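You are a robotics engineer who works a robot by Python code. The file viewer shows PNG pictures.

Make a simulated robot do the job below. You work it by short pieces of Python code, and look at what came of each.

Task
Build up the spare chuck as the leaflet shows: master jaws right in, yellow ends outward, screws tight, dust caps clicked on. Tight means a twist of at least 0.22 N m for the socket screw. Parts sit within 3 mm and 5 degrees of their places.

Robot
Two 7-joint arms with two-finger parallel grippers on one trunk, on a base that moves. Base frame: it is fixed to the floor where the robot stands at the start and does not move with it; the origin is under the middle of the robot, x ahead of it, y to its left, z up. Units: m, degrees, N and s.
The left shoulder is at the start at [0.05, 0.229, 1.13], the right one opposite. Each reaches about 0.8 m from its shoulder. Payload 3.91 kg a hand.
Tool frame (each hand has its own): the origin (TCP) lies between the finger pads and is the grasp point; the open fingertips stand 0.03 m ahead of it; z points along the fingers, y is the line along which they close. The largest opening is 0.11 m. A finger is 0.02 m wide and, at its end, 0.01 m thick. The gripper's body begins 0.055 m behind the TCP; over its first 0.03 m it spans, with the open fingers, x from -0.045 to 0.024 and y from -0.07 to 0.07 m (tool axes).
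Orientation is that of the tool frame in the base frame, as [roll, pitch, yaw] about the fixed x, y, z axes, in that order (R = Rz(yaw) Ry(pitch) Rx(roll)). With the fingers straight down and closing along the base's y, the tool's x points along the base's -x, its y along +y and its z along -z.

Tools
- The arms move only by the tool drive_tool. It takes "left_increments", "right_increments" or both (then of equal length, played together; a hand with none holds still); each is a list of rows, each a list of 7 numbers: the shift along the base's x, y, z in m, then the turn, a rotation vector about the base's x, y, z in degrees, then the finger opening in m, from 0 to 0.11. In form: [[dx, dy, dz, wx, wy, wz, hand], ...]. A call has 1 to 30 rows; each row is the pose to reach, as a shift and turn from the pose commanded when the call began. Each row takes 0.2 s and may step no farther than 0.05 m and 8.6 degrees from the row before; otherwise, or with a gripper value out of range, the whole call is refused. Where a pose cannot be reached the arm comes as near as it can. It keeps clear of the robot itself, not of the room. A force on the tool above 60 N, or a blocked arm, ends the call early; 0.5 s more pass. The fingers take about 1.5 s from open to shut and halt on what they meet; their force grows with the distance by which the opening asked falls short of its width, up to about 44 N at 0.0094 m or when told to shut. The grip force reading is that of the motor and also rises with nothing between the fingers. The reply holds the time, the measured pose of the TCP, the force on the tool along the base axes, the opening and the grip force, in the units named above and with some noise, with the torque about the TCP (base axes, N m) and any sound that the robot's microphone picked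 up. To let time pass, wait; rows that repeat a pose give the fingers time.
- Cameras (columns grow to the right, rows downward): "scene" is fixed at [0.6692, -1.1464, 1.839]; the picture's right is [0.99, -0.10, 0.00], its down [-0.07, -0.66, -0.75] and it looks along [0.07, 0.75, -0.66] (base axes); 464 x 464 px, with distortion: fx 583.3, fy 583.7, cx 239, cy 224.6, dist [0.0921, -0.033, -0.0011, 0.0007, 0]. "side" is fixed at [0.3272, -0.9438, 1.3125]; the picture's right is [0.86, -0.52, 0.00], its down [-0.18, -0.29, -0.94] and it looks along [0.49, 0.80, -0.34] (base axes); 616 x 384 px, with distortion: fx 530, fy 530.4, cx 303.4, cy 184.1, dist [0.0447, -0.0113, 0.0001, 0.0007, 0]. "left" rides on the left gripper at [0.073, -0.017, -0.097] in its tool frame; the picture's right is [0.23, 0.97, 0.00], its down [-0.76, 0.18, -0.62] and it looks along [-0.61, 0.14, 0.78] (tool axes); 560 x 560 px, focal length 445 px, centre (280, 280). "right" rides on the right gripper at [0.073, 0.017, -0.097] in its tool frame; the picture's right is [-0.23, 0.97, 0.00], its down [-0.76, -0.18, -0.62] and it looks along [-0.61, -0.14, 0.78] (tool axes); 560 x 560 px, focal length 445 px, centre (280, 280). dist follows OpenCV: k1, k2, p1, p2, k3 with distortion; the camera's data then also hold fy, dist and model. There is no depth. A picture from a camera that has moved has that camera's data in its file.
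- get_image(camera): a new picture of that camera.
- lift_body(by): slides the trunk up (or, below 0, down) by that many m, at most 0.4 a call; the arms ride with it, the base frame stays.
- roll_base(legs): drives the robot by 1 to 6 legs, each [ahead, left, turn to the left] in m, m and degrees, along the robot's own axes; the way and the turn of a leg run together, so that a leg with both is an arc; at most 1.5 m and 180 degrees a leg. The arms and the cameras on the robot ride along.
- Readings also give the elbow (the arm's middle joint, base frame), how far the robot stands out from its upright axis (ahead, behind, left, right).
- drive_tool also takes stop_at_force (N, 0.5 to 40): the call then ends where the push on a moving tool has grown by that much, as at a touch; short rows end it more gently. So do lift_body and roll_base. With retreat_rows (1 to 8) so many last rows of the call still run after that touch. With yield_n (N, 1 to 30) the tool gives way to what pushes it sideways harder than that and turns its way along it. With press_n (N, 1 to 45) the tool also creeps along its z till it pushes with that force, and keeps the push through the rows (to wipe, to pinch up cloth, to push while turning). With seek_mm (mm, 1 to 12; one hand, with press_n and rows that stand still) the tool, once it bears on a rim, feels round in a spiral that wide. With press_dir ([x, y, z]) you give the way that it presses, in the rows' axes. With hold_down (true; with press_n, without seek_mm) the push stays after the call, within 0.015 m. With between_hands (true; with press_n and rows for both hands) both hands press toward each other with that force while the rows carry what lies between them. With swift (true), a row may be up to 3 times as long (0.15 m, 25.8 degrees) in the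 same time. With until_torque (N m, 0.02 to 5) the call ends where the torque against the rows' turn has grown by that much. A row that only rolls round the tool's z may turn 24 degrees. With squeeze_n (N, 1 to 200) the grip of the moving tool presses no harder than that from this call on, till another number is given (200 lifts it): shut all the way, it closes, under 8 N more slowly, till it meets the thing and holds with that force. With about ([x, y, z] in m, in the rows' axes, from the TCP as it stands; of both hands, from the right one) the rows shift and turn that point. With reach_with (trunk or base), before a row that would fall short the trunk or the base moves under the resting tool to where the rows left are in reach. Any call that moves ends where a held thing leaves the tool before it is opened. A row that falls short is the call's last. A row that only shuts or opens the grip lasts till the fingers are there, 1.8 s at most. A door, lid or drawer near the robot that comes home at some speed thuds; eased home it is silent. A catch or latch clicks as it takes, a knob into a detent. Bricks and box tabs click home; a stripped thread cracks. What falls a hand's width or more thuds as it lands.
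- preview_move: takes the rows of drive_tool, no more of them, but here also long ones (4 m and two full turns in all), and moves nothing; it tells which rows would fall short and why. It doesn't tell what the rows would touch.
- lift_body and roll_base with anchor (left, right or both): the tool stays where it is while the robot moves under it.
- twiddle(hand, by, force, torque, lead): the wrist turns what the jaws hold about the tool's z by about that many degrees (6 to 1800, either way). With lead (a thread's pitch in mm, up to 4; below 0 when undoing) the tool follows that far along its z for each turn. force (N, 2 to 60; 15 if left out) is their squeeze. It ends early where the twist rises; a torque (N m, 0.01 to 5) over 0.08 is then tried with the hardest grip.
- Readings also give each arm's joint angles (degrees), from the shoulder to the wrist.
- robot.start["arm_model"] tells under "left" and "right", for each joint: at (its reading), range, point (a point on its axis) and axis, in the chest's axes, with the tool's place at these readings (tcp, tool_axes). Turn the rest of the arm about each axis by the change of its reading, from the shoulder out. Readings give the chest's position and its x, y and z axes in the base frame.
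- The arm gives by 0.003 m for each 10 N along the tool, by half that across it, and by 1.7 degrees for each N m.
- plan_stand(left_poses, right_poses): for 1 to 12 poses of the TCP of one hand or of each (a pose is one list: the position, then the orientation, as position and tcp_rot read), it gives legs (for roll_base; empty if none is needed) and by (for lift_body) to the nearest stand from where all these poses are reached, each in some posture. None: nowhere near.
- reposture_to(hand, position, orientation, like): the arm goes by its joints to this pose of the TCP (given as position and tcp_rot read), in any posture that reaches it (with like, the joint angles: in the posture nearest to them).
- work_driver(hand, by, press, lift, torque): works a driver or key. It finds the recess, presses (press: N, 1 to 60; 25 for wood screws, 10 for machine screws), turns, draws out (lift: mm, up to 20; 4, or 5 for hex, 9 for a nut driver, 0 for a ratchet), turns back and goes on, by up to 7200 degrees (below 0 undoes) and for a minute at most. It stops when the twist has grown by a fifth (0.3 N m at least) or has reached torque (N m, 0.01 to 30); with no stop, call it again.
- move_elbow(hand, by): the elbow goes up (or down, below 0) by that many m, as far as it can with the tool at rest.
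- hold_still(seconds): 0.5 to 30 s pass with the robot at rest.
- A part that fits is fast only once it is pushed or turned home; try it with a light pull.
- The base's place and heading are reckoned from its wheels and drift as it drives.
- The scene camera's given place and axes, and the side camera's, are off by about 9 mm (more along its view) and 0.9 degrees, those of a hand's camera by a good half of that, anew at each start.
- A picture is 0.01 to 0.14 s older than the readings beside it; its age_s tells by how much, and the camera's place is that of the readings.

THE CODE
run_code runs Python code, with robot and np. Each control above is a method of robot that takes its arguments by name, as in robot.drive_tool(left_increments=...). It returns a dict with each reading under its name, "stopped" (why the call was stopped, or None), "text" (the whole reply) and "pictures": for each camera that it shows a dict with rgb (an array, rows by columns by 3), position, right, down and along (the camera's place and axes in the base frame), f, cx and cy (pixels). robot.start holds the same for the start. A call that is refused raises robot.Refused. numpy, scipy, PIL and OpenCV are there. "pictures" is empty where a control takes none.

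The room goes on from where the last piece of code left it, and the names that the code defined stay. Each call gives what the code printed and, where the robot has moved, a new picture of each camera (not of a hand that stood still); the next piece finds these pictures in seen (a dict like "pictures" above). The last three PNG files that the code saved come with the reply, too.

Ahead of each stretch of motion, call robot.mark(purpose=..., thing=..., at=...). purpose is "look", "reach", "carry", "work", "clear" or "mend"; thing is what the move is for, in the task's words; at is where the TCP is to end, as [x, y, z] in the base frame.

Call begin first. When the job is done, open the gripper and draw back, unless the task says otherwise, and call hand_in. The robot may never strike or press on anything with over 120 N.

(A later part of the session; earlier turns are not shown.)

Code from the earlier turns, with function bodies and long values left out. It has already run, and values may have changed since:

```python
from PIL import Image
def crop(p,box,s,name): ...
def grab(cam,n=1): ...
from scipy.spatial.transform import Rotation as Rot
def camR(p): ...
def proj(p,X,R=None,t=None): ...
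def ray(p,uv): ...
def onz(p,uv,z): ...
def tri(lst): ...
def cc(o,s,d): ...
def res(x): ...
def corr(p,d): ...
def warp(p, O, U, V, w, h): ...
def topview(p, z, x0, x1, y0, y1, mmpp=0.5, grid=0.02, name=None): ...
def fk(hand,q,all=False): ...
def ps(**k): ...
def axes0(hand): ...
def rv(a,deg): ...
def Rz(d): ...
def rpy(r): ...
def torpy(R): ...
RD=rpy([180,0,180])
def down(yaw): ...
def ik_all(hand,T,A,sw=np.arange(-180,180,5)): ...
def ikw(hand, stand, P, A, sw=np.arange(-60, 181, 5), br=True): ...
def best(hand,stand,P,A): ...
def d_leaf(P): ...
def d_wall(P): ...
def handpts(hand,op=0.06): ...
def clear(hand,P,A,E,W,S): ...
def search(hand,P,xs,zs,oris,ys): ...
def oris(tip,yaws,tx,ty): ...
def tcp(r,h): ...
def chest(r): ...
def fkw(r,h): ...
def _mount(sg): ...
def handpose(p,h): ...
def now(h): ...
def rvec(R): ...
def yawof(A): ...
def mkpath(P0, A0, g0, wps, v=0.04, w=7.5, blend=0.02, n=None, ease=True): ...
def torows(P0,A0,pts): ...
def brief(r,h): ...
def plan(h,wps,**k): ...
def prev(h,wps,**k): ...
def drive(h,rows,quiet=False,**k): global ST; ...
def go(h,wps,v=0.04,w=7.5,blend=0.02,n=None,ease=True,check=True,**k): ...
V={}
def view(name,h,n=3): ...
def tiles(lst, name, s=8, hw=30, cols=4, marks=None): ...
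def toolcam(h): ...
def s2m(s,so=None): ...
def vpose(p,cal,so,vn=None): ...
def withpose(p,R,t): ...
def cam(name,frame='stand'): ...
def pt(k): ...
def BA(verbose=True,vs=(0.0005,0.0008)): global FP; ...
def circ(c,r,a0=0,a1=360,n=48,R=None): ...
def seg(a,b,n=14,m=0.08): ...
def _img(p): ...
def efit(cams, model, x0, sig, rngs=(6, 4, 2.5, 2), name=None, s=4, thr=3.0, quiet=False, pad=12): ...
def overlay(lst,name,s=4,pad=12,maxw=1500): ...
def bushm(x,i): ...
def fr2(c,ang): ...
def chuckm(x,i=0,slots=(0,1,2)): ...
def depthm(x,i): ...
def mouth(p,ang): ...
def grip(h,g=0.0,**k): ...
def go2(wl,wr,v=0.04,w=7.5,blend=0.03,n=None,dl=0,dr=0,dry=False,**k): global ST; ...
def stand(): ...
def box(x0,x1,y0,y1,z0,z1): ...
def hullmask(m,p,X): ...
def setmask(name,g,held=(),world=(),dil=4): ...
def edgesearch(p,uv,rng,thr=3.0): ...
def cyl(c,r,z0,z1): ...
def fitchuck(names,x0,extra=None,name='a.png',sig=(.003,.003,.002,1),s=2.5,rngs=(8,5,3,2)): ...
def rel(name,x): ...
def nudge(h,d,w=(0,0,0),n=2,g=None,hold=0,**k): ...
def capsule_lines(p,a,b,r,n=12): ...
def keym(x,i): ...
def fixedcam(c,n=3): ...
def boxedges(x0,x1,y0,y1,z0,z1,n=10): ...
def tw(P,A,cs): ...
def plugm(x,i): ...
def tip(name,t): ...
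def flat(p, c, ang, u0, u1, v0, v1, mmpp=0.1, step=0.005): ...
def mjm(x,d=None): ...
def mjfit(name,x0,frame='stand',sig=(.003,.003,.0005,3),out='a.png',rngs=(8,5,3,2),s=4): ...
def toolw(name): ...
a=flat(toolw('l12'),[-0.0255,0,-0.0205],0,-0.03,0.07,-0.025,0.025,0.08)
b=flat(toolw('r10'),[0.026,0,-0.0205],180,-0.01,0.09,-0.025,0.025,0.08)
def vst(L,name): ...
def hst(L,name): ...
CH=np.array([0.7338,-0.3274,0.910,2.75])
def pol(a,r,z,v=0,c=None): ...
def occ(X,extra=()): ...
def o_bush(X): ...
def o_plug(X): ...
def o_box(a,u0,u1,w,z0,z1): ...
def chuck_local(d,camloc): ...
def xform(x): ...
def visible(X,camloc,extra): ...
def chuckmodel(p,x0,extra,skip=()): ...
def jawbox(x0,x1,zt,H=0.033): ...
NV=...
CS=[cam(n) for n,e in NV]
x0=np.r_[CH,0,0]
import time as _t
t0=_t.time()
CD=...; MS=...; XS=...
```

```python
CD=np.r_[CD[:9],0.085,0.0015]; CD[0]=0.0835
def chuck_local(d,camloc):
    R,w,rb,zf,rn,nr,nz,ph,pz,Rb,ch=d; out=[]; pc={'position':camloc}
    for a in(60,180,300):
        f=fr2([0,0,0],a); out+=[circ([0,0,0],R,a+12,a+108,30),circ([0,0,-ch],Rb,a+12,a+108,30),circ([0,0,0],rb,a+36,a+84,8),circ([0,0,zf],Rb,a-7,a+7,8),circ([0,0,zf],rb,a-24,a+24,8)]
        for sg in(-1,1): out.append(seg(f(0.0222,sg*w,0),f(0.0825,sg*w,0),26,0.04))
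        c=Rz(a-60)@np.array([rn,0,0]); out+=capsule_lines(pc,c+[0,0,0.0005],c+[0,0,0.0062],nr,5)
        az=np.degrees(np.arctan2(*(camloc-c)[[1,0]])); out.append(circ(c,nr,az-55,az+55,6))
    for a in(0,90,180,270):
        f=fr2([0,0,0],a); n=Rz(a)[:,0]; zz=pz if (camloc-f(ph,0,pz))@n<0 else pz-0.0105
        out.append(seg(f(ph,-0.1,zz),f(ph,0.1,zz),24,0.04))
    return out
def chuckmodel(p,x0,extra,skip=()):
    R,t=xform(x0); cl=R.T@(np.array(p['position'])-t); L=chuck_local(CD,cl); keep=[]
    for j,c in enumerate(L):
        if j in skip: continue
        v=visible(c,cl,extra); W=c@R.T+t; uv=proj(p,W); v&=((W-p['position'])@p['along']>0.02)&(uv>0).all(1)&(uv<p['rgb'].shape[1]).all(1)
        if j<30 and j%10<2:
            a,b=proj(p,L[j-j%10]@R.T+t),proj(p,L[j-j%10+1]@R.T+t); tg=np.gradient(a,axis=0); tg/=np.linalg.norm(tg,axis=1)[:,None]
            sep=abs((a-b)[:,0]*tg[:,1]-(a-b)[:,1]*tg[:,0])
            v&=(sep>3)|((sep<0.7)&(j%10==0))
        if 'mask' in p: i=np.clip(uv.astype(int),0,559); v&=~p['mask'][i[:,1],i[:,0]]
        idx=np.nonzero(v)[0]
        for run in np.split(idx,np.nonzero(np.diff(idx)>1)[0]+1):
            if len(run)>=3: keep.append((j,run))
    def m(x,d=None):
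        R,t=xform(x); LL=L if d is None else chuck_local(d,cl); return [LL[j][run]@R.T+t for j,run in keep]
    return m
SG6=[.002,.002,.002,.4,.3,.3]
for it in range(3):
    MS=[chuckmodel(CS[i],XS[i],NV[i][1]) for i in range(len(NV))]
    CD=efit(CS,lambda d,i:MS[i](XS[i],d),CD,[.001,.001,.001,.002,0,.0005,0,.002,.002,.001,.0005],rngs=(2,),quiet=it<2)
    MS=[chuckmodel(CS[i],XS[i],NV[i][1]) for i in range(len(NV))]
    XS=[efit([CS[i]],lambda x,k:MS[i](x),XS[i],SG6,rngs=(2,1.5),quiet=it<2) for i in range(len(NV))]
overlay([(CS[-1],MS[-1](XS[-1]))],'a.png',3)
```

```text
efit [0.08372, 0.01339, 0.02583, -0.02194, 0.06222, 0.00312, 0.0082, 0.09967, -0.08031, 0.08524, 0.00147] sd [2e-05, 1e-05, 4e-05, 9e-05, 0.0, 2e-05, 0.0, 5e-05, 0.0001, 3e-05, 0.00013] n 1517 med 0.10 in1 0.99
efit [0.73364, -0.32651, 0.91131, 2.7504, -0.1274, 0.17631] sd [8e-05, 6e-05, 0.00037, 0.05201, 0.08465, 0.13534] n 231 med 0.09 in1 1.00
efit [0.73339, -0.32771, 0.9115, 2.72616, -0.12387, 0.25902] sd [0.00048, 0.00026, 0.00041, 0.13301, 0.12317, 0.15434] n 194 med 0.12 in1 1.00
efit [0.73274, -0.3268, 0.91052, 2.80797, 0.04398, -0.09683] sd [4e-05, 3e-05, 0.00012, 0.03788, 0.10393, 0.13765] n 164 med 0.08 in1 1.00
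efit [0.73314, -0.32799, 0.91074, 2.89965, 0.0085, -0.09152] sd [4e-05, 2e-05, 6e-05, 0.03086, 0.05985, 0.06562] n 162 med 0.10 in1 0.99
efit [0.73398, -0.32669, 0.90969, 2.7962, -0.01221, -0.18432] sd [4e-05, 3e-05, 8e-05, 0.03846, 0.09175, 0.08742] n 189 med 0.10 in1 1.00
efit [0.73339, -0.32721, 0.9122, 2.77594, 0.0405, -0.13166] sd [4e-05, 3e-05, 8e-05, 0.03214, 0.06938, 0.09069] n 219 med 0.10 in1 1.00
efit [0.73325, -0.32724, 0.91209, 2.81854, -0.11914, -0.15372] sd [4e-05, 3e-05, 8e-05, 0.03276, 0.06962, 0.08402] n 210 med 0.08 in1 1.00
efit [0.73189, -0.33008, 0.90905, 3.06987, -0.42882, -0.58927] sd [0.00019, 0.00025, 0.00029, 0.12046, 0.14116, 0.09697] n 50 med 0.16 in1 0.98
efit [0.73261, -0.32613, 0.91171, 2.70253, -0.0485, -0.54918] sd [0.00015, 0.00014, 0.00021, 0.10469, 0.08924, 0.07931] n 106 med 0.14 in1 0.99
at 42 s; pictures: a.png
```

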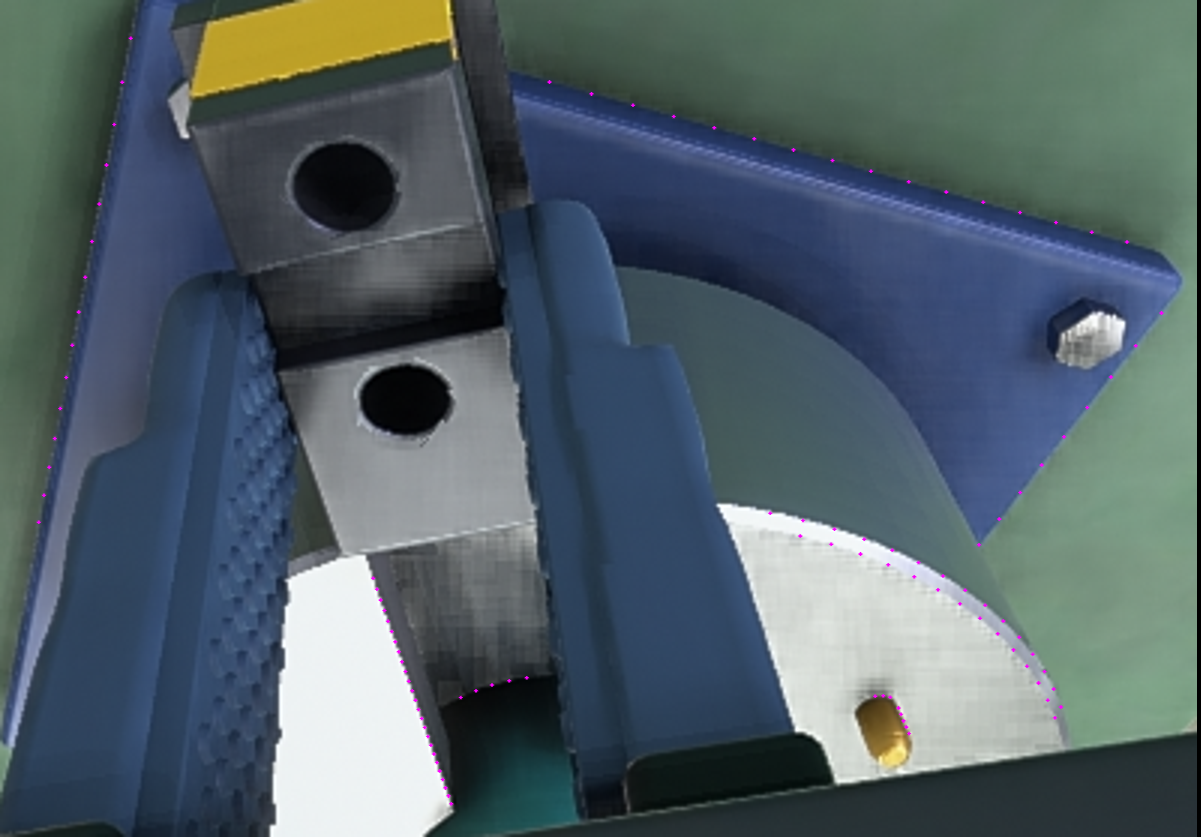

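```python
CD=CD*0.9975
EX=[o_bush,o_plug]
def cfit(name,x0=None,out='a.png',s=2.5,sig=(.002,.002,.002,.4,.2,.2),rngs=(6,4),quiet=False,extra=None):
    p=cam(name); x=np.r_[CH[:4],0,0] if x0 is None else np.r_[x0[:4],0,0]; ex=EX if extra is None else extra
    m=chuckmodel(p,x,ex); x=efit([p],lambda x,k:m(x),x,sig,rngs=rngs,quiet=True)
    m=chuckmodel(p,x,ex); x[4:]=0
    return efit([p],lambda x,k:m(x),x,sig,rngs=(3,2,1.5),name=out,s=s,quiet=quiet)
def inslot(name,x,a,t):
    # tool point t in the frame of direction a (u outward, v left, z over the face); also tool attitude in that frame
    P,A=handpose(V[name],V[name]['hand']); R,c=xform(x); F=R@Rz(a); B=F.T@A
    yw=(yawof(B)+90)%180-90
    return (F.T@(P+A@np.array(t)-c)*1000).round(2),round(yw,2),np.degrees(B[:2,2]).round(2)
x=cfit('r11',XS[-1],out=None)
print('front bottom',inslot('r11',x,-60,[-0.0274,0.0,0.053]),'rear bottom',inslot('r11',x,-60,[0.031,0.0,0.053])[0])
x2=cfit('r11',XS[-1],out=None,sig=(.002,.002,.002,.4,.02,.02))
print('front bottom',inslot('r11',x2,-60,[-0.0274,0.0,0.053]))
a=flat(toolw('r11'),[0.026,0,-0.0205],180,-0.01,0.09,-0.025,0.025,0.08); vst([a,b],'a.png')
```

```text
efit [0.73285, -0.32656, 0.91194, 2.74884, -0.0094, -0.43547] sd [0.00016, 0.00014, 0.00022, 0.10745, 0.08402, 0.07909] n 105 med 0.17 in1 1.00
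front bottom (array([ 95.02,  -0.18, -18.97]), np.float64(0.07), array([-0.17, -0.68])) rear bottom [153.42  -0.11 -19.14]
efit [0.733, -0.32675, 0.91217, 2.75434, -0.00103, -0.00398] sd [0.00016, 0.00015, 0.00023, 0.10535, 0.01953, 0.01986] n 91 med 0.12 in1 0.97
front bottom (array([ 94.86,  -0.09, -18.8 ]), np.float64(0.06), array([ 0.07, -0.32]))
at 42 s; pictures: a.png
```

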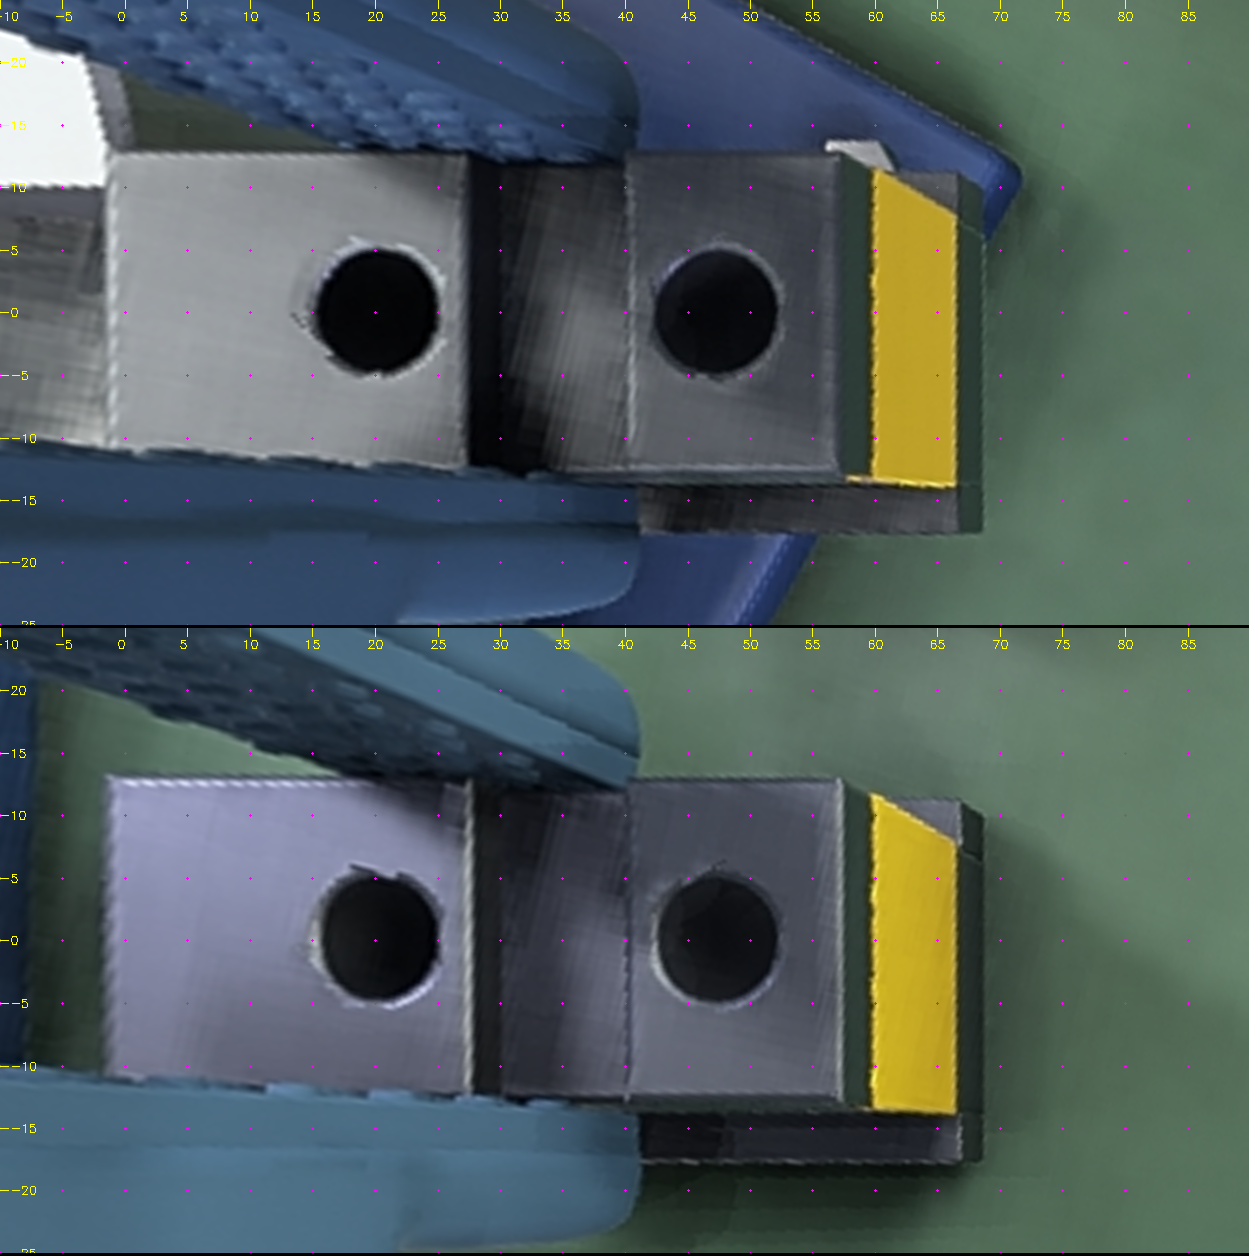

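```python
def dslot(a,d): return Rz(CH[3]+a)@np.array(d)/1000
nudge('right',dslot(-60,[-7.5,0.15,-2.4]),n=3,hold=1)
view('r12','right'); V['r12']['mask']=V['r11']['mask']; x=cfit('r12',x,out=None)
print('front bottom',inslot('r12',x,-60,[-0.0274,0.0,0.053]))
```

```text
42.8 | [0.7951, -0.422, 0.9429] | [179.8, 0.0, -57.2] | [0.2, 0.4, -4.8] | [0.02, -0.02, 0.02] | 0.0258 | 43.8 | [109.6, 47.2, -114.1, 107.7, -80.0, 77.4, 113.2] | [0.614, -0.6527, 1.1946]
  >> ["right joints allow a turn about the tool's z of: [60.0, -280.0]"]
efit [0.73282, -0.32615, 0.91195, 2.85567, -0.01514, -0.36493] sd [0.00011, 0.00011, 0.00018, 0.06935, 0.08137, 0.0734] n 115 med 0.17 in1 1.00
front bottom (array([ 87.31,  -0.05, -21.52]), np.float64(0.01), array([-0.18, -0.63]))
at 43 s; pictures: scene, right, side
```

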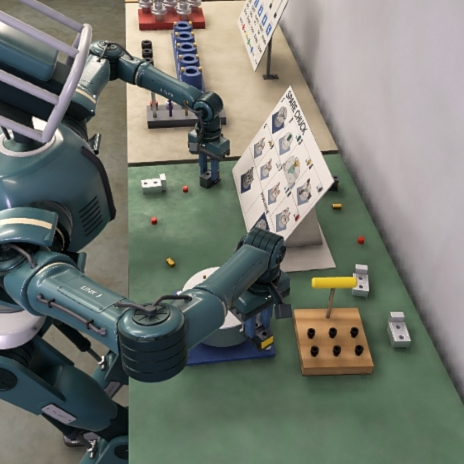

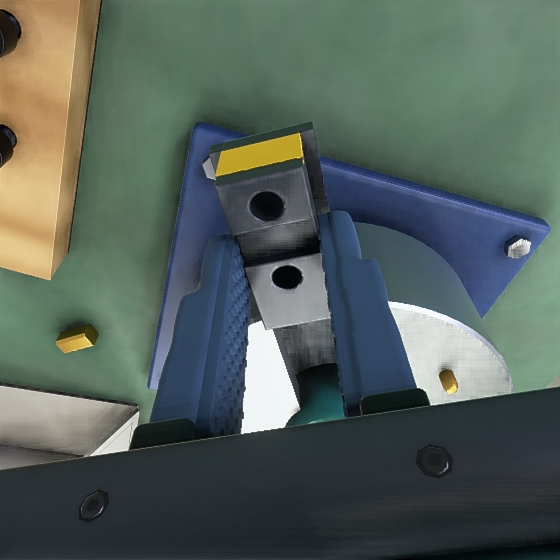

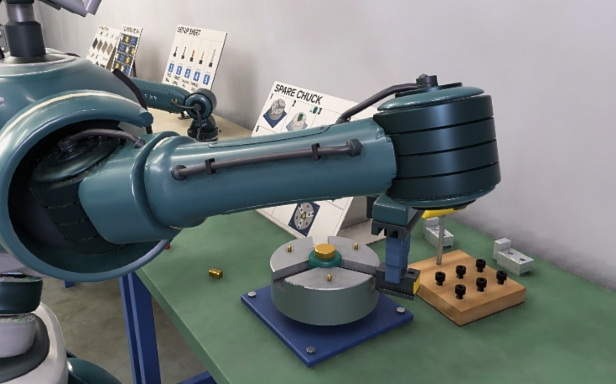

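```python
robot.mark(purpose='work',thing='master jaw',at=pol(-60,0.0524,0.943).tolist())
rows=[[*dslot(-60,[-d,0,0.1]).tolist(),0,0,0,0.0] for d in (1.5,3.5,6,10,15,20,25,30,35,40,45,50,55,59,62,64.5)]
drive('right',rows,stop_at_force=8)
view('r13','right'); V['r13']['mask']=V['r11']['mask']; x=cfit('r13',x,out='a.png')
print('front bottom',inslot('r13',x,-60,[-0.0274,0.0,0.053]))
```

```text
STOP: stopped in row 5 (right hand): the force on the tool changed by as much as was asked; the commanded pose now lies on the row's line, as far along as the tool got
44.2 | [0.794, -0.4196, 0.9426] | [179.8, -0.7, -57.1] | [1.0, -0.2, -4.7] | [-0.05, 0.0, -0.02] | 0.0258 | 43.6 | [109.5, 46.7, -114.0, 108.2, -80.7, 77.4, 114.3] | [0.618, -0.6531, 1.1974]
  >> ["right joints allow a turn about the tool's z of: [60.0, -280.0]", "stopped in row 5 (right hand): the force on the tool changed by as much as was asked; the commanded pose now lies on the row's line, as far along as the tool got"]
efit [0.73239, -0.32598, 0.91231, 2.86583, 0.014, -0.3231] sd [0.00011, 0.0001, 0.00017, 0.07219, 0.07778, 0.06866] n 121 med 0.17 in1 1.00
front bottom (array([ 84.99,   1.38, -22.15]), np.float64(-0.03), array([ 0.38, -0.46]))
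at 44 s; pictures: scene, right, side, a.png
```

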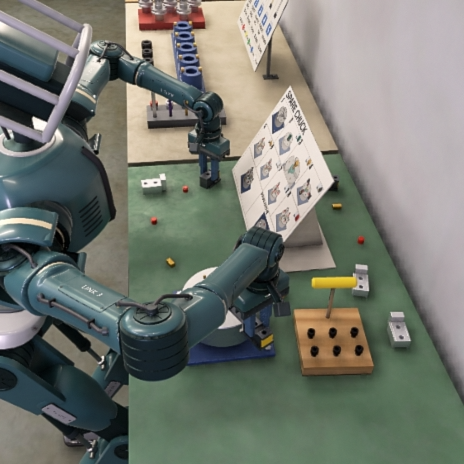

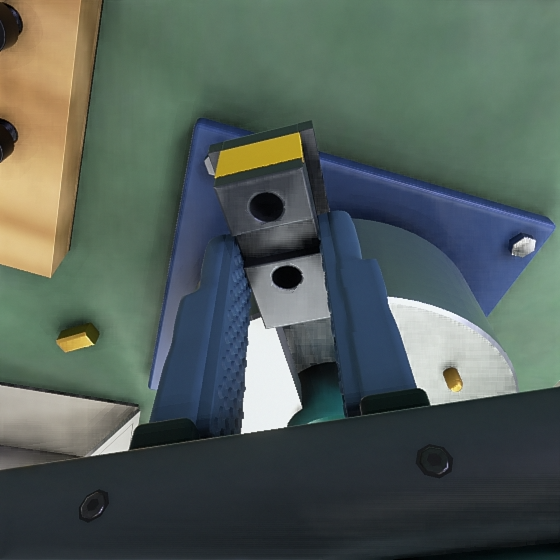

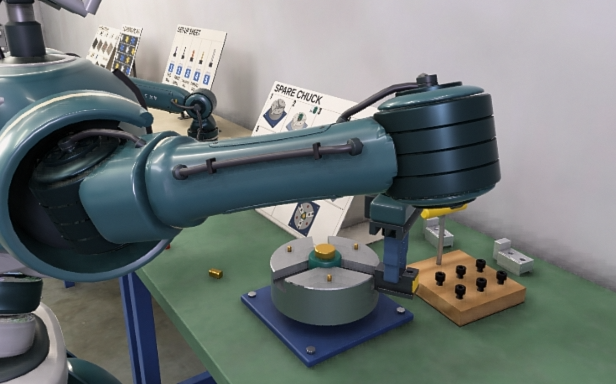

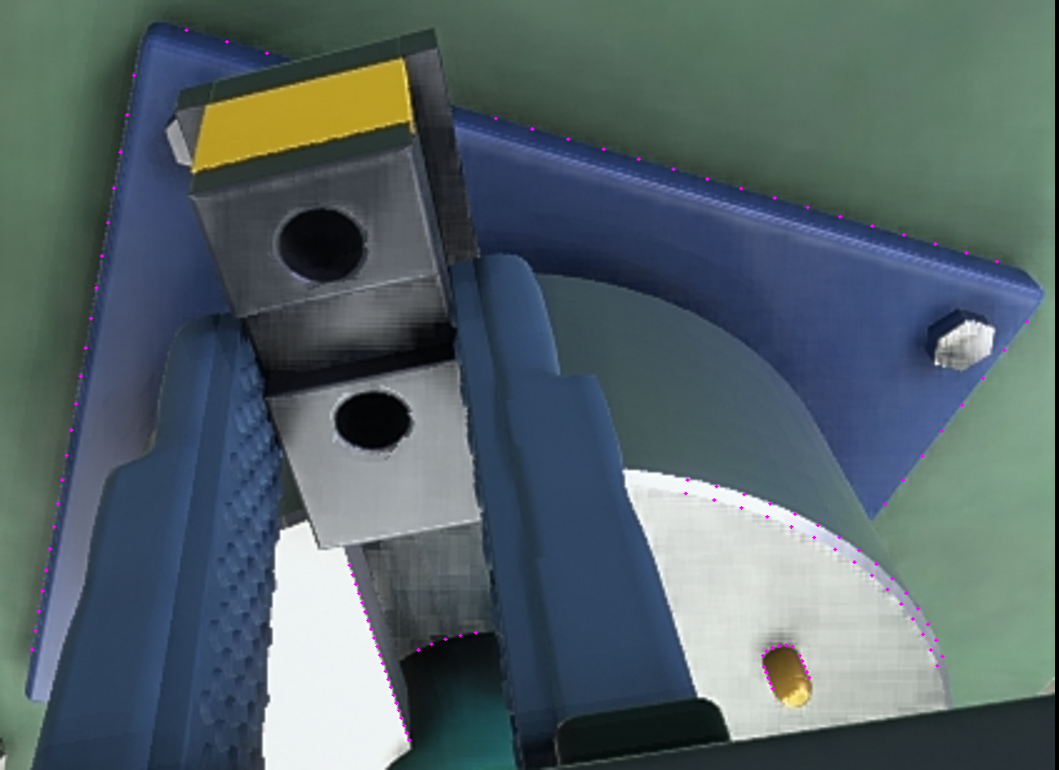

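```python
robot.mark(purpose='mend',thing='master jaw',at=pol(-60,0.113,0.944).tolist())
nudge('right',dslot(-60,[0.6,-1.2,1.2]),n=1,hold=1)
view('r14','right'); V['r14']['mask']=V['r11']['mask']; x=cfit('r14',x,out=None)
print('front bottom',inslot('r14',x,-60,[-0.0274,0.0,0.053]))
a=flat(toolw('r14'),[0.026,0,-0.0205],180,-0.01,0.09,-0.025,0.025,0.08); vst([a,b],'a.png')
```

```text
45.0 | [0.7928, -0.4212, 0.9441] | [179.6, 0.2, -57.1] | [0.5, -0.6, -4.5] | [-0.01, -0.02, -0.01] | 0.0258 | 44.3 | [109.5, 47.3, -113.8, 108.2, -80.0, 77.6, 113.6] | [0.6139, -0.6524, 1.1962]
  >> ["right joints allow a turn about the tool's z of: [60.0, -280.0]"]
efit [0.73248, -0.32608, 0.91113, 2.88756, -0.02425, -0.37782] sd [0.0001, 0.00011, 0.00017, 0.06312, 0.07833, 0.0693] n 121 med 0.17 in1 1.00
front bottom (array([ 84.92,  -0.91, -20.39]), np.float64(-0.04), array([-0.35, -0.51]))
at 45 s; pictures: scene, side, a.png
```

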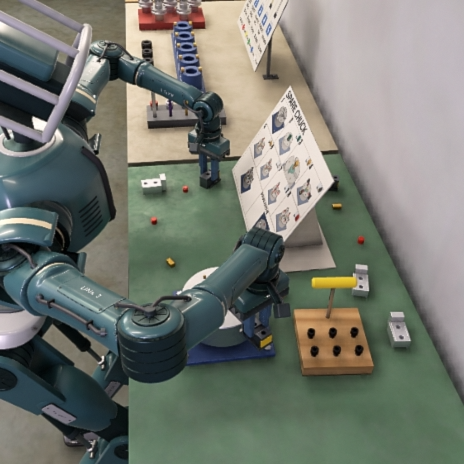

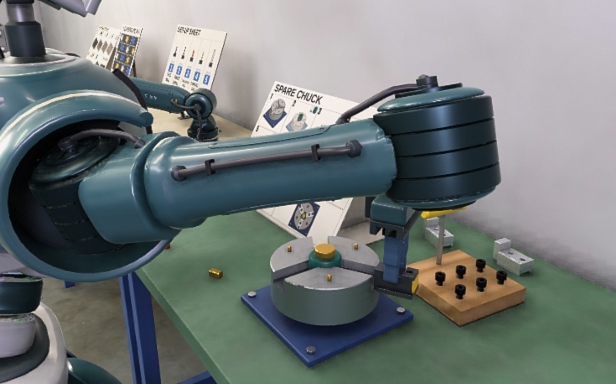

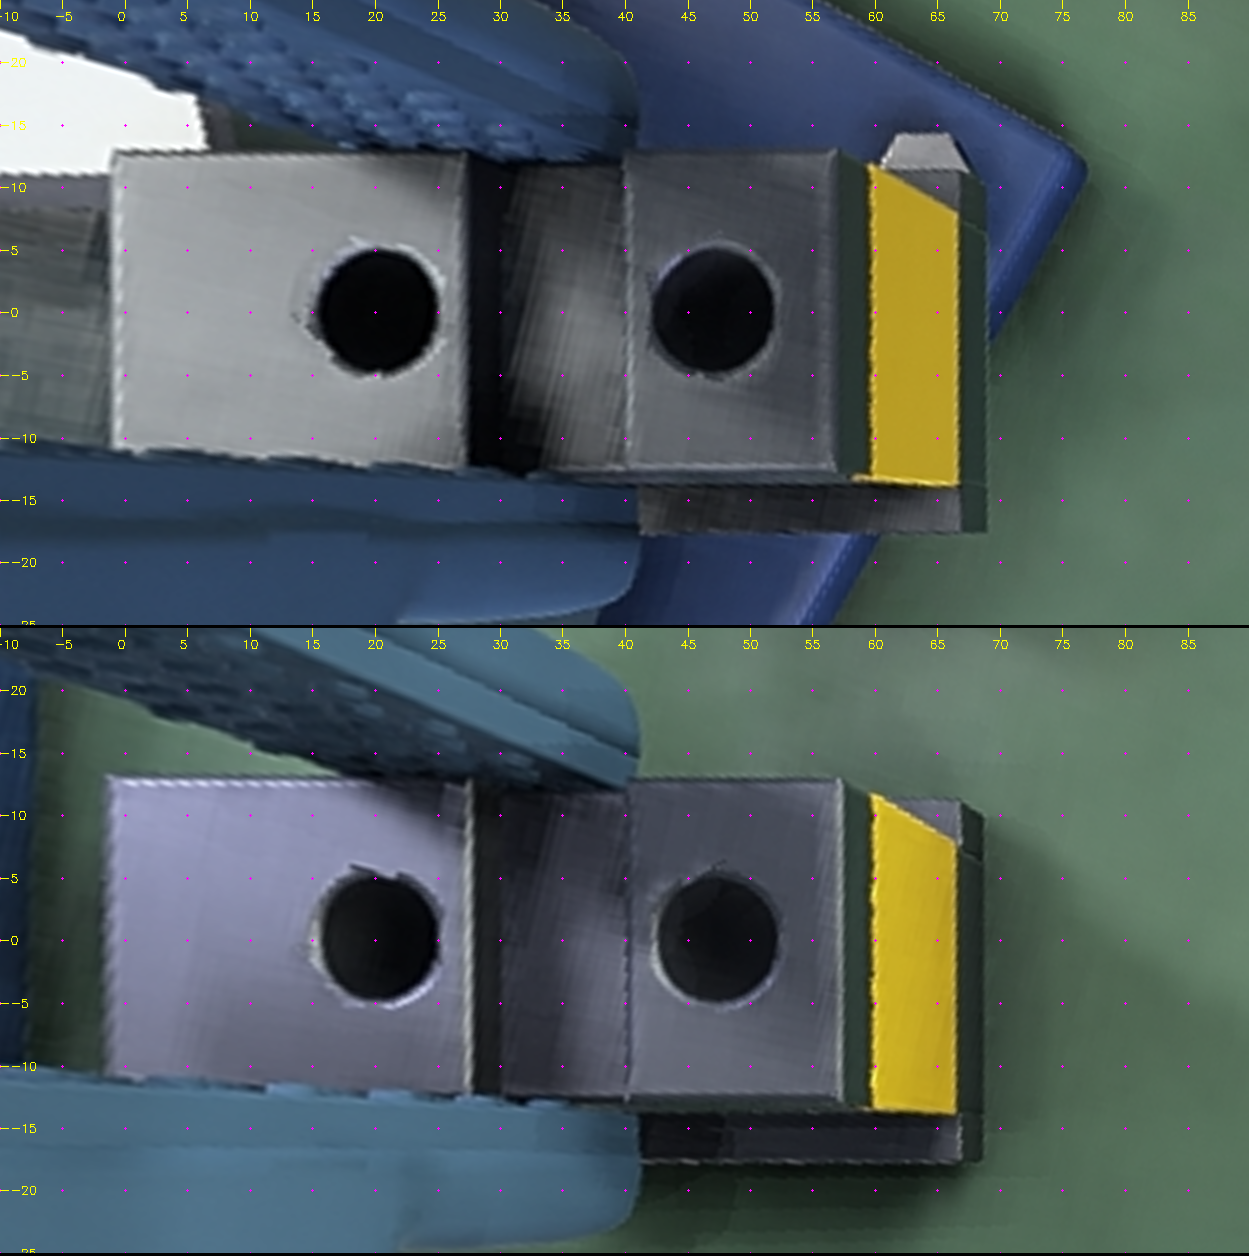

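```python
robot.mark(purpose='work',thing='master jaw',at=pol(-60,0.0524,0.943).tolist())
rows=[[*dslot(-60,[-d,0.85,0.0]).tolist(),0,0,0,0.0] for d in (0,0.5,2,4,7,11,15)]
drive('right',rows,stop_at_force=5)
view('r14','right'); V['r14']['mask']=V['r11']['mask']; x=cfit('r14',x,out=None)
print('front bottom',inslot('r14',x,-60,[-0.0274,0.0,0.053]))
```

```text
STOP: stopped in row 5 (right hand): the force on the tool changed by as much as was asked; the commanded pose now lies on the row's line, as far along as the tool got
46.6 | [0.7923, -0.421, 0.9422] | [179.6, 0.2, -57.1] | [0.4, -1.8, -3.8] | [-0.04, 0.01, 0.02] | 0.0258 | 44.2 | [109.3, 47.1, -113.7, 108.0, -80.1, 77.5, 113.7] | [0.6173, -0.6557, 1.1956]
  >> ["right joints allow a turn about the tool's z of: [60.0, -280.0]", "stopped in row 5 (right hand): the force on the tool changed by as much as was asked; the commanded pose now lies on the row's line, as far along as the tool got"]
efit [0.73246, -0.32608, 0.91151, 2.85859, -0.03378, -0.38882] sd [0.0001, 0.0001, 0.00016, 0.06157, 0.07573, 0.06501] n 122 med 0.15 in1 1.00
front bottom (array([ 85.  ,   0.04, -21.64]), np.float64(-0.05), array([-0.29, -0.54]))
at 47 s; pictures: scene, side
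```

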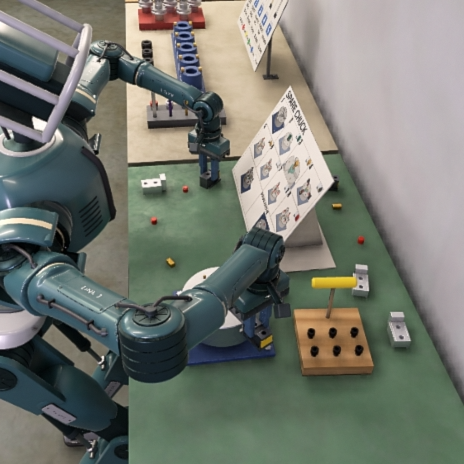

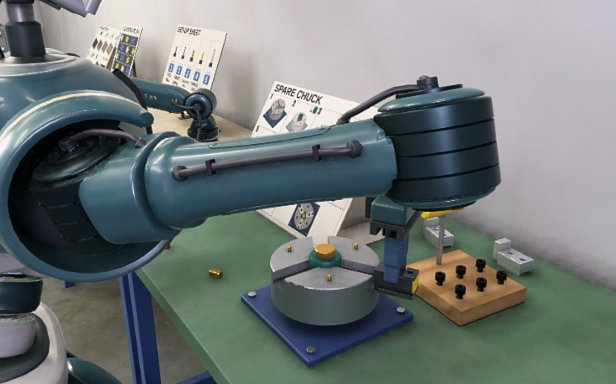

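```python
MJ=np.array([0.0584,0.0128,0.0286,0.0414,0.0216,0.0486,0.0048])
def jawframe(x): return Rz(x[3])@rv([0,1,0],x[4]),np.array(x[:3])
def jawfull(x,rear):
    R,t=jawframe(x); L=MJ[0]; c=mjm([0,0,0,0]); u=L if rear else 0
    c=c[:4]+c[8:]+([c[5],c[7]] if rear==(True) else [c[5],c[7]])+[seg([u,-0.012,-0.033],[u,0.012,-0.033],16)]
    return [k@R.T+t for k in c]
def jawinhand(name,x0,rear,out=None):
    setmask(name,0.026,dil=2); p=toolw(name)
    x=efit([p],lambda x,i:jawfull(x,rear),x0,[.002,.001,.002,1,3],rngs=(4,2.5,2),name=out); R,t=jawframe(x)
    return x,RD.T@(t+R@np.array([0,0,-0.033]))
j0,f0=jawinhand('r10',[0.0272,0,-0.02,180,0],True); print(f0)
j1,f1=jawinhand('r14',j0,True,'a.png'); print(f1)
jl,fl=jawinhand('l12',[-0.0255,0,-0.02,0,0],False,'b.png'); print(fl)
print(inslot('r14',x,-60,f1))
```

```text
efit [0.02675, 6e-05, -0.01976, 180.11161, 0.295] sd [0.00011, 0.00012, 0.00022, 0.16607, 0.12967] n 94 med 0.30 in1 0.90
[-0.0269  0.0001  0.0528]
efit [0.02717, -0.0, -0.02068, 179.89223, -0.88205] sd [0.00011, 0.00013, 0.00021, 0.19086, 0.13894] n 94 med 0.28 in1 0.95
[-0.0267 -0.      0.0537]
efit [-0.02577, -0.0, -0.01981, 0.10327, 0.18451] sd [0.0001, 0.00011, 0.00018, 0.14506, 0.13318] n 91 med 0.13 in1 0.98
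[ 0.0259 -0.      0.0528]
(array([ 85.73,   0.04, -22.31]), np.float64(-0.05), array([-0.29, -0.54]))
at 47 s; pictures: a.png, b.png
```

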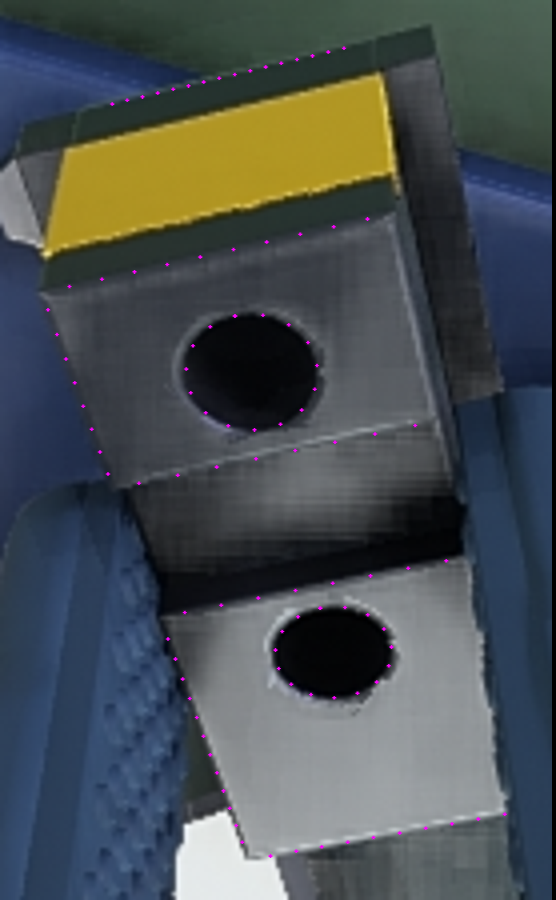

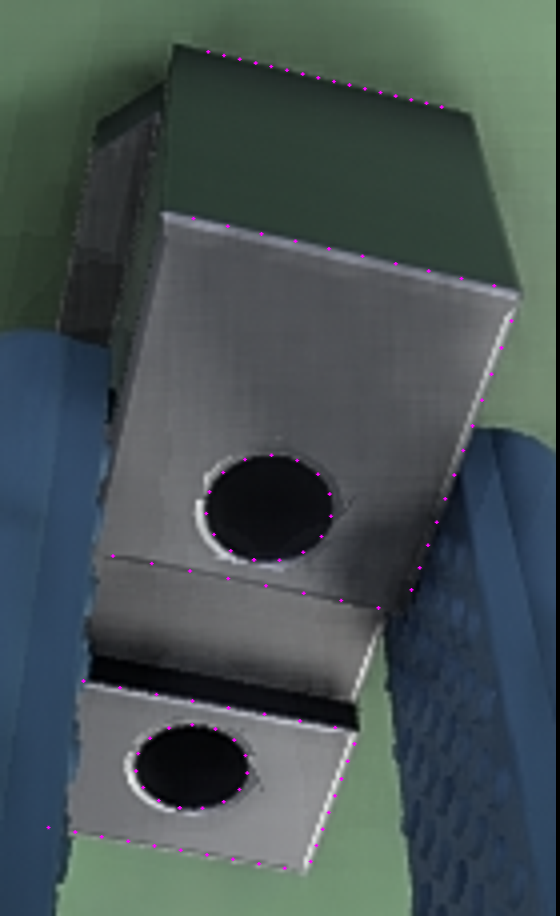

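```python
din=(dslot(-60,[-1000,0,0])).tolist()
rows=[[0,0,d/1000,0,0,0,0.0] for d in (0.3,0.55,0.8,1.0,1.2,1.4,1.55,1.7,1.7)]
drive('right',rows,press_n=3,press_dir=din)
view('r14','right'); V['r14']['mask']=V['r11']['mask']; x=cfit('r14',x,out=None)
j1,f1=jawinhand('r14',j1,True); print(inslot('r14',x,-60,f1))
```

```text
48.7 | [0.7912, -0.4187, 0.9433] | [179.7, 0.2, -57.1] | [0.4, -0.8, -3.9] | [0.01, 0.0, 0.01] | 0.0258 | 44.0 | [109.5, 47.0, -113.5, 108.4, -80.0, 77.6, 114.2] | [0.616, -0.6558, 1.196]
  >> ["right joints allow a turn about the tool's z of: [60.0, -280.0]"]
efit [0.73173, -0.3268, 0.91031, 2.9586, 0.02061, -0.35046] sd [0.00011, 0.00011, 0.00017, 0.07329, 0.07841, 0.06782] n 117 med 0.17 in1 1.00
efit [0.02725, -0.00021, -0.02083, 179.60924, -1.00025] sd [0.00012, 0.00013, 0.00022, 0.18337, 0.14245] n 94 med 0.35 in1 0.97
(array([ 82.95,  -0.03, -20.64]), np.float64(-0.09), array([-0.36, -0.53]))
at 49 s; pictures: scene, side
```

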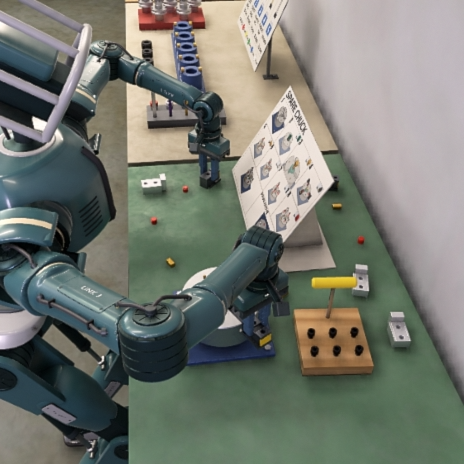

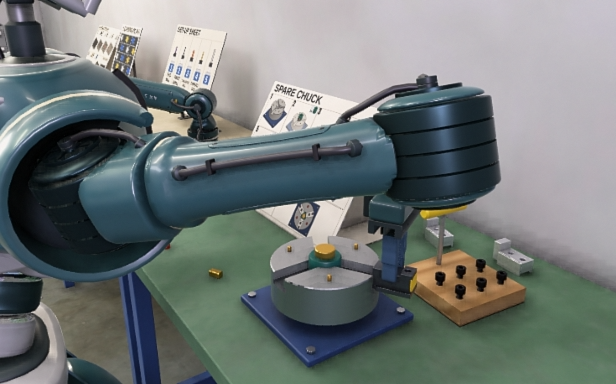

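```python
rows=[[*dslot(-60,[-d,0,z]).tolist(),0,0,0,0.0] for d,z in ((0,-0.7),(1,-1.0),(3,-1.1),(6,-1.1),(10,-1.0),(15,-0.9),(20,-0.8),(25,-0.7),(30,-0.6),(35,-0.6),(40,-0.6),(45,-0.6),(50,-0.6),(55,-0.6),(58,-0.6),(61,-0.6))]
drive('right',rows,stop_at_force=8)
view('r15','right'); V['r15']['mask']=V['r11']['mask']; x=cfit('r15',x,out='a.png')
j1,f1=jawinhand('r15',j1,True); print(inslot('r15',x,-60,f1))
```

```text
STOP: stopped in row 16 (right hand): the force on the tool changed by as much as was asked; the commanded pose now lies on the row's line, as far along as the tool got
52.7 | [0.7603, -0.3714, 0.9435] | [179.9, -0.1, -57.3] | [0.3, -0.7, -2.9] | [-0.01, 0.01, 0.07] | 0.0258 | 44.0 | [109.2, 42.1, -111.8, 114.6, -80.5, 76.6, 125.2] | [0.6309, -0.6351, 1.2008]
  >> ["right joints allow a turn about the tool's z of: [60.0, -290.0]", "stopped in row 16 (right hand): the force on the tool changed by as much as was asked; the commanded pose now lies on the row's line, as far along as the tool got"]
efit [0.73212, -0.32625, 0.91269, 2.74044, -0.00381, 0.00385] sd [4e-05, 4e-05, 9e-05, 0.06551, 0.04701, 0.05737] n 164 med 0.13 in1 0.98
efit [0.02707, -8e-05, -0.02041, 180.0141, -0.5694] sd [0.0001, 0.00013, 0.0002, 0.17053, 0.12252] n 94 med 0.25 in1 0.94
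(array([ 25.57,  -0.09, -20.51]), np.float64(-0.07), array([ 0.05, -0.08]))
at 53 s; pictures: scene, right, side, a.png
```

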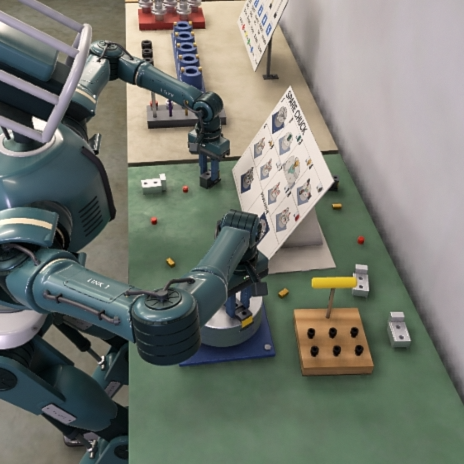

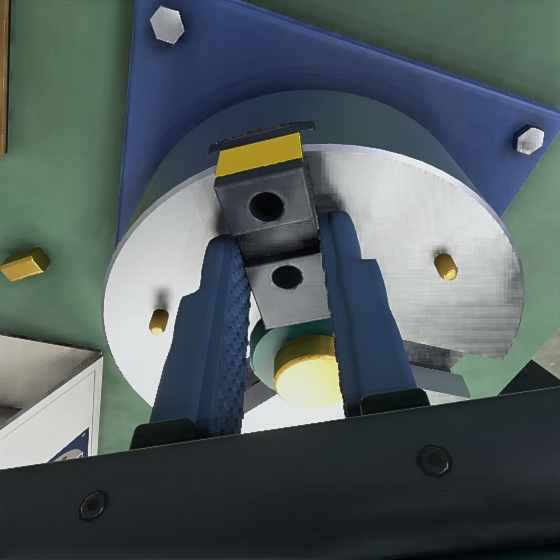

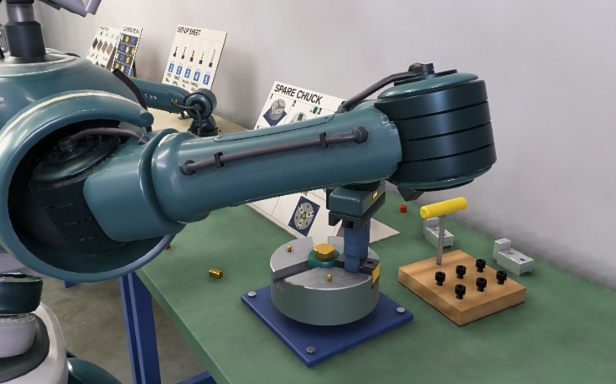

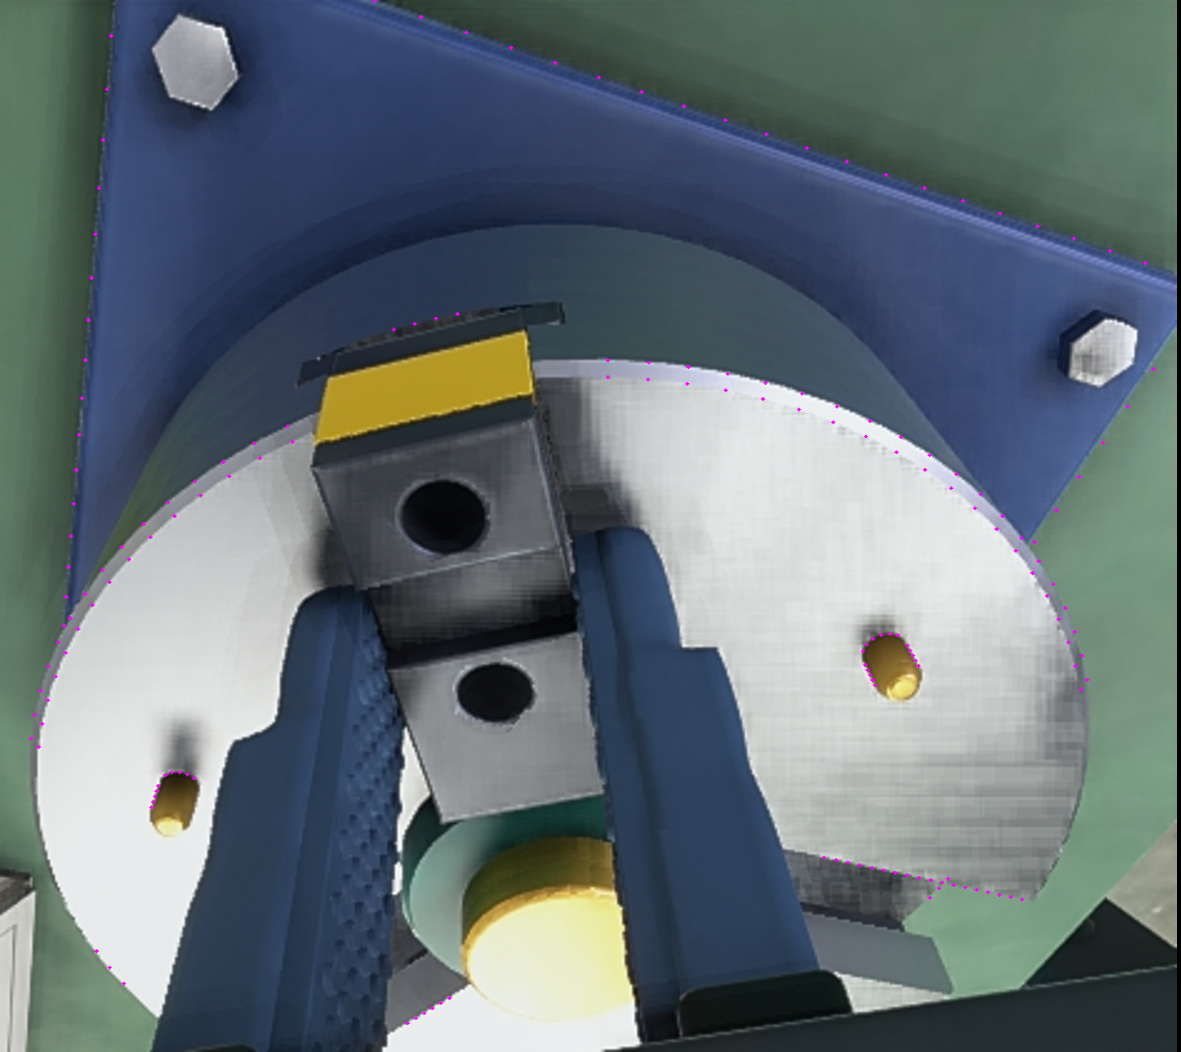

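```python
robot.mark(purpose='clear',thing='master jaw',at=[0.76,-0.371,0.975])
drive('right',[[0,0,0,0,0,0,0.033],[0,0,0.001,0,0,0,0.042],[0,0,0.01,0,0,0,0.042],[0,0,0.03,0,0,0,0.042]],quiet=True); view('r16','right')
robot.mark(purpose='carry',thing='master jaw',at=pol(60,0.117,0.9435).tolist())
go2([([0.737,0.17,0.935],None,None),([0.77,-0.05,0.965],down(57),None),(pol(60,0.16,0.95),down(62.8),None),(pol(60,0.117,0.9435),None,None)],[([0.755,-0.39,1.03],None,None),([0.69,-0.56,1.08],down(-150),0.04)],v=0.035,blend=0.025)
view('l13','left'); jl,fl=jawinhand('l13',jl,False); setmask('l13',0.026,jawbox(-0.0325,0.026,0.02))
EX=[o_bush,o_plug,o_box(-60,0.024,0.086,0.0145,-0.03,0.0135)]
x=cfit('l13'); print(inslot('l13',x,60,fl))
```

```text
58.2 | [0.7882, -0.225, 0.9429] | [-179.9, 0.0, -116.9] | [0.8, 0.1, -4.9] | [-0.03, 0.02, -0.02] | 0.0261 | 44.1 | [92.6, 13.0, -92.5, 92.2, -87.6, 87.9, -37.3] | [0.714, 0.0681, 1.1425]
  >> ["left joints allow a turn about the tool's z of: [130.0, -210.0]", "right joints allow a turn about the tool's z of: [160.0, -180.0]"]
  cam-tcp [ 0.7882 -0.2259  0.9419] yaw 62.99 z-axis [ 0.0004 -0.0005 -1.    ]
58.2 | [0.6892, -0.5598, 1.0795] | [-179.8, 0.0, 29.9] | [-0.3, 0.1, 0.1] | [0.03, -0.02, 0.01] | 0.0408 | 0.1 | [122.0, 78.9, -96.4, 119.7, -71.6, 108.3, 13.1] | [0.4696, -0.7385, 1.1716]
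  >> ["left joints allow a turn about the tool's z of: [130.0, -210.0]", "right joints allow a turn about the tool's z of: [160.0, -180.0]"]
  cam-tcp [ 0.6892 -0.5589  1.0821] yaw -150.12 z-axis [-0.0028  0.0027 -1.    ]
efit [-0.02581, -0.00012, -0.01983, 0.21311, -0.00951] sd [0.0001, 0.00016, 0.00019, 0.20361, 0.12951] n 91 med 0.21 in1 0.87
efit [0.73249, -0.32883, 0.90939, 2.81059, 0.11143, -0.01158] sd [0.00011, 0.00017, 0.00033, 0.12767, 0.11634, 0.10062] n 61 med 0.07 in1 0.98
(array([ 91.2 ,  -2.77, -20.5 ]), np.float64(0.18), array([-0.12, -0.08]))
at 58 s; pictures: scene, right, left, side, a.png
```

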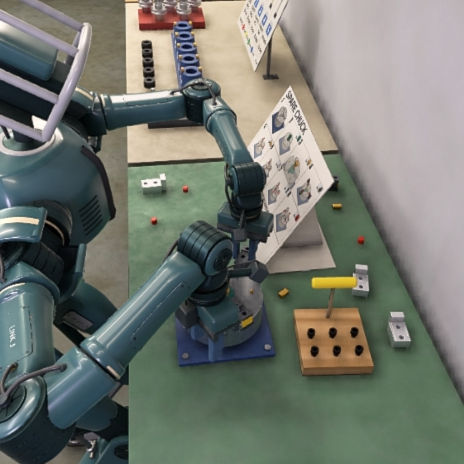

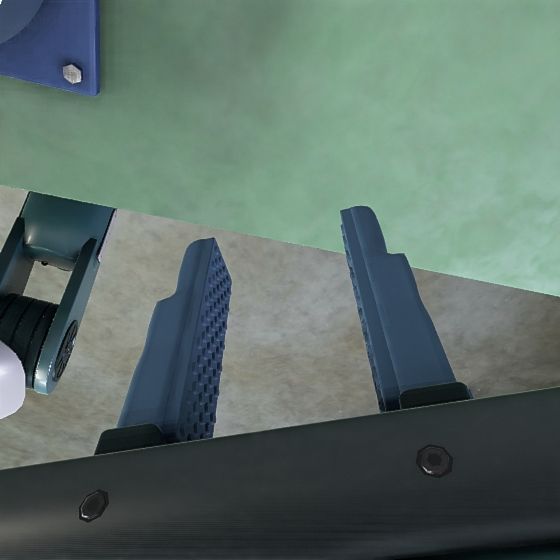

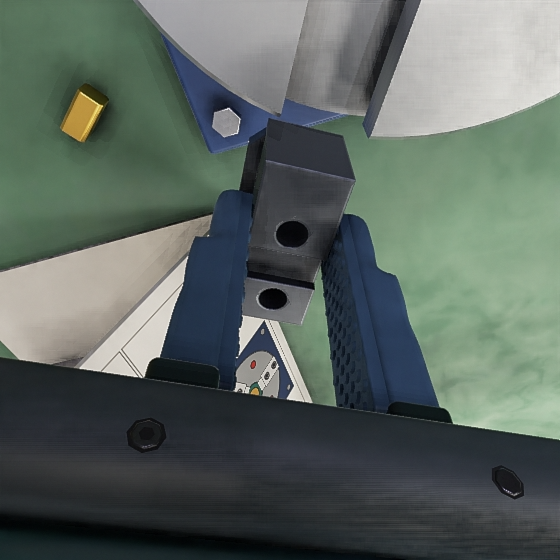

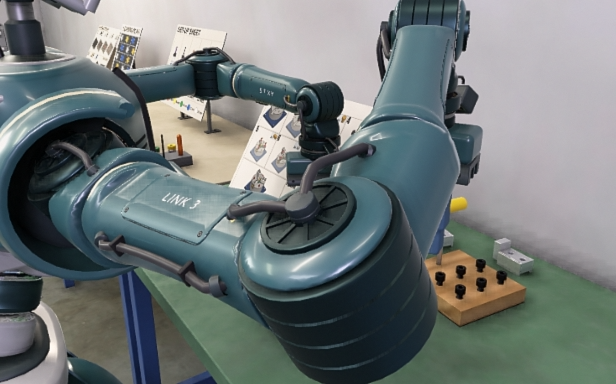

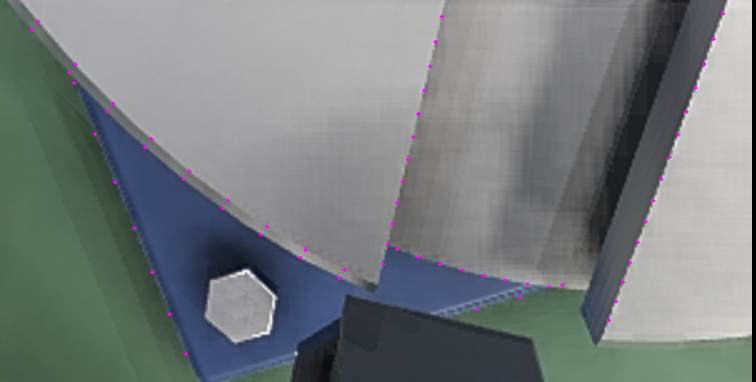

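```python
nudge('left',dslot(60,[-4.7,2.6,-0.1]),n=2,hold=1)
view('l14','left'); V['l14']['mask']=V['l13']['mask']; x=cfit('l14',x,out=None); print(inslot('l14',x,60,fl))
```

```text
58.9 | [0.7841, -0.2246, 0.9443] | [-179.9, 0.0, -117.2] | [0.4, -0.2, -5.4] | [-0.01, 0.01, 0.03] | 0.0261 | 43.8 | [92.6, 13.0, -92.5, 93.1, -87.6, 87.9, -36.5] | [0.7169, 0.0704, 1.145]
  >> ["left joints allow a turn about the tool's z of: [130.0, -210.0]"]
efit [0.73187, -0.32806, 0.91069, 2.73105, 0.01661, 0.00165] sd [0.00013, 0.00021, 0.00037, 0.15138, 0.17595, 0.10026] n 47 med 0.14 in1 0.96
(array([ 89.44,   0.8 , -20.14]), np.float64(0.17), array([-0.  , -0.04]))
at 59 s; pictures: scene, left, side
```

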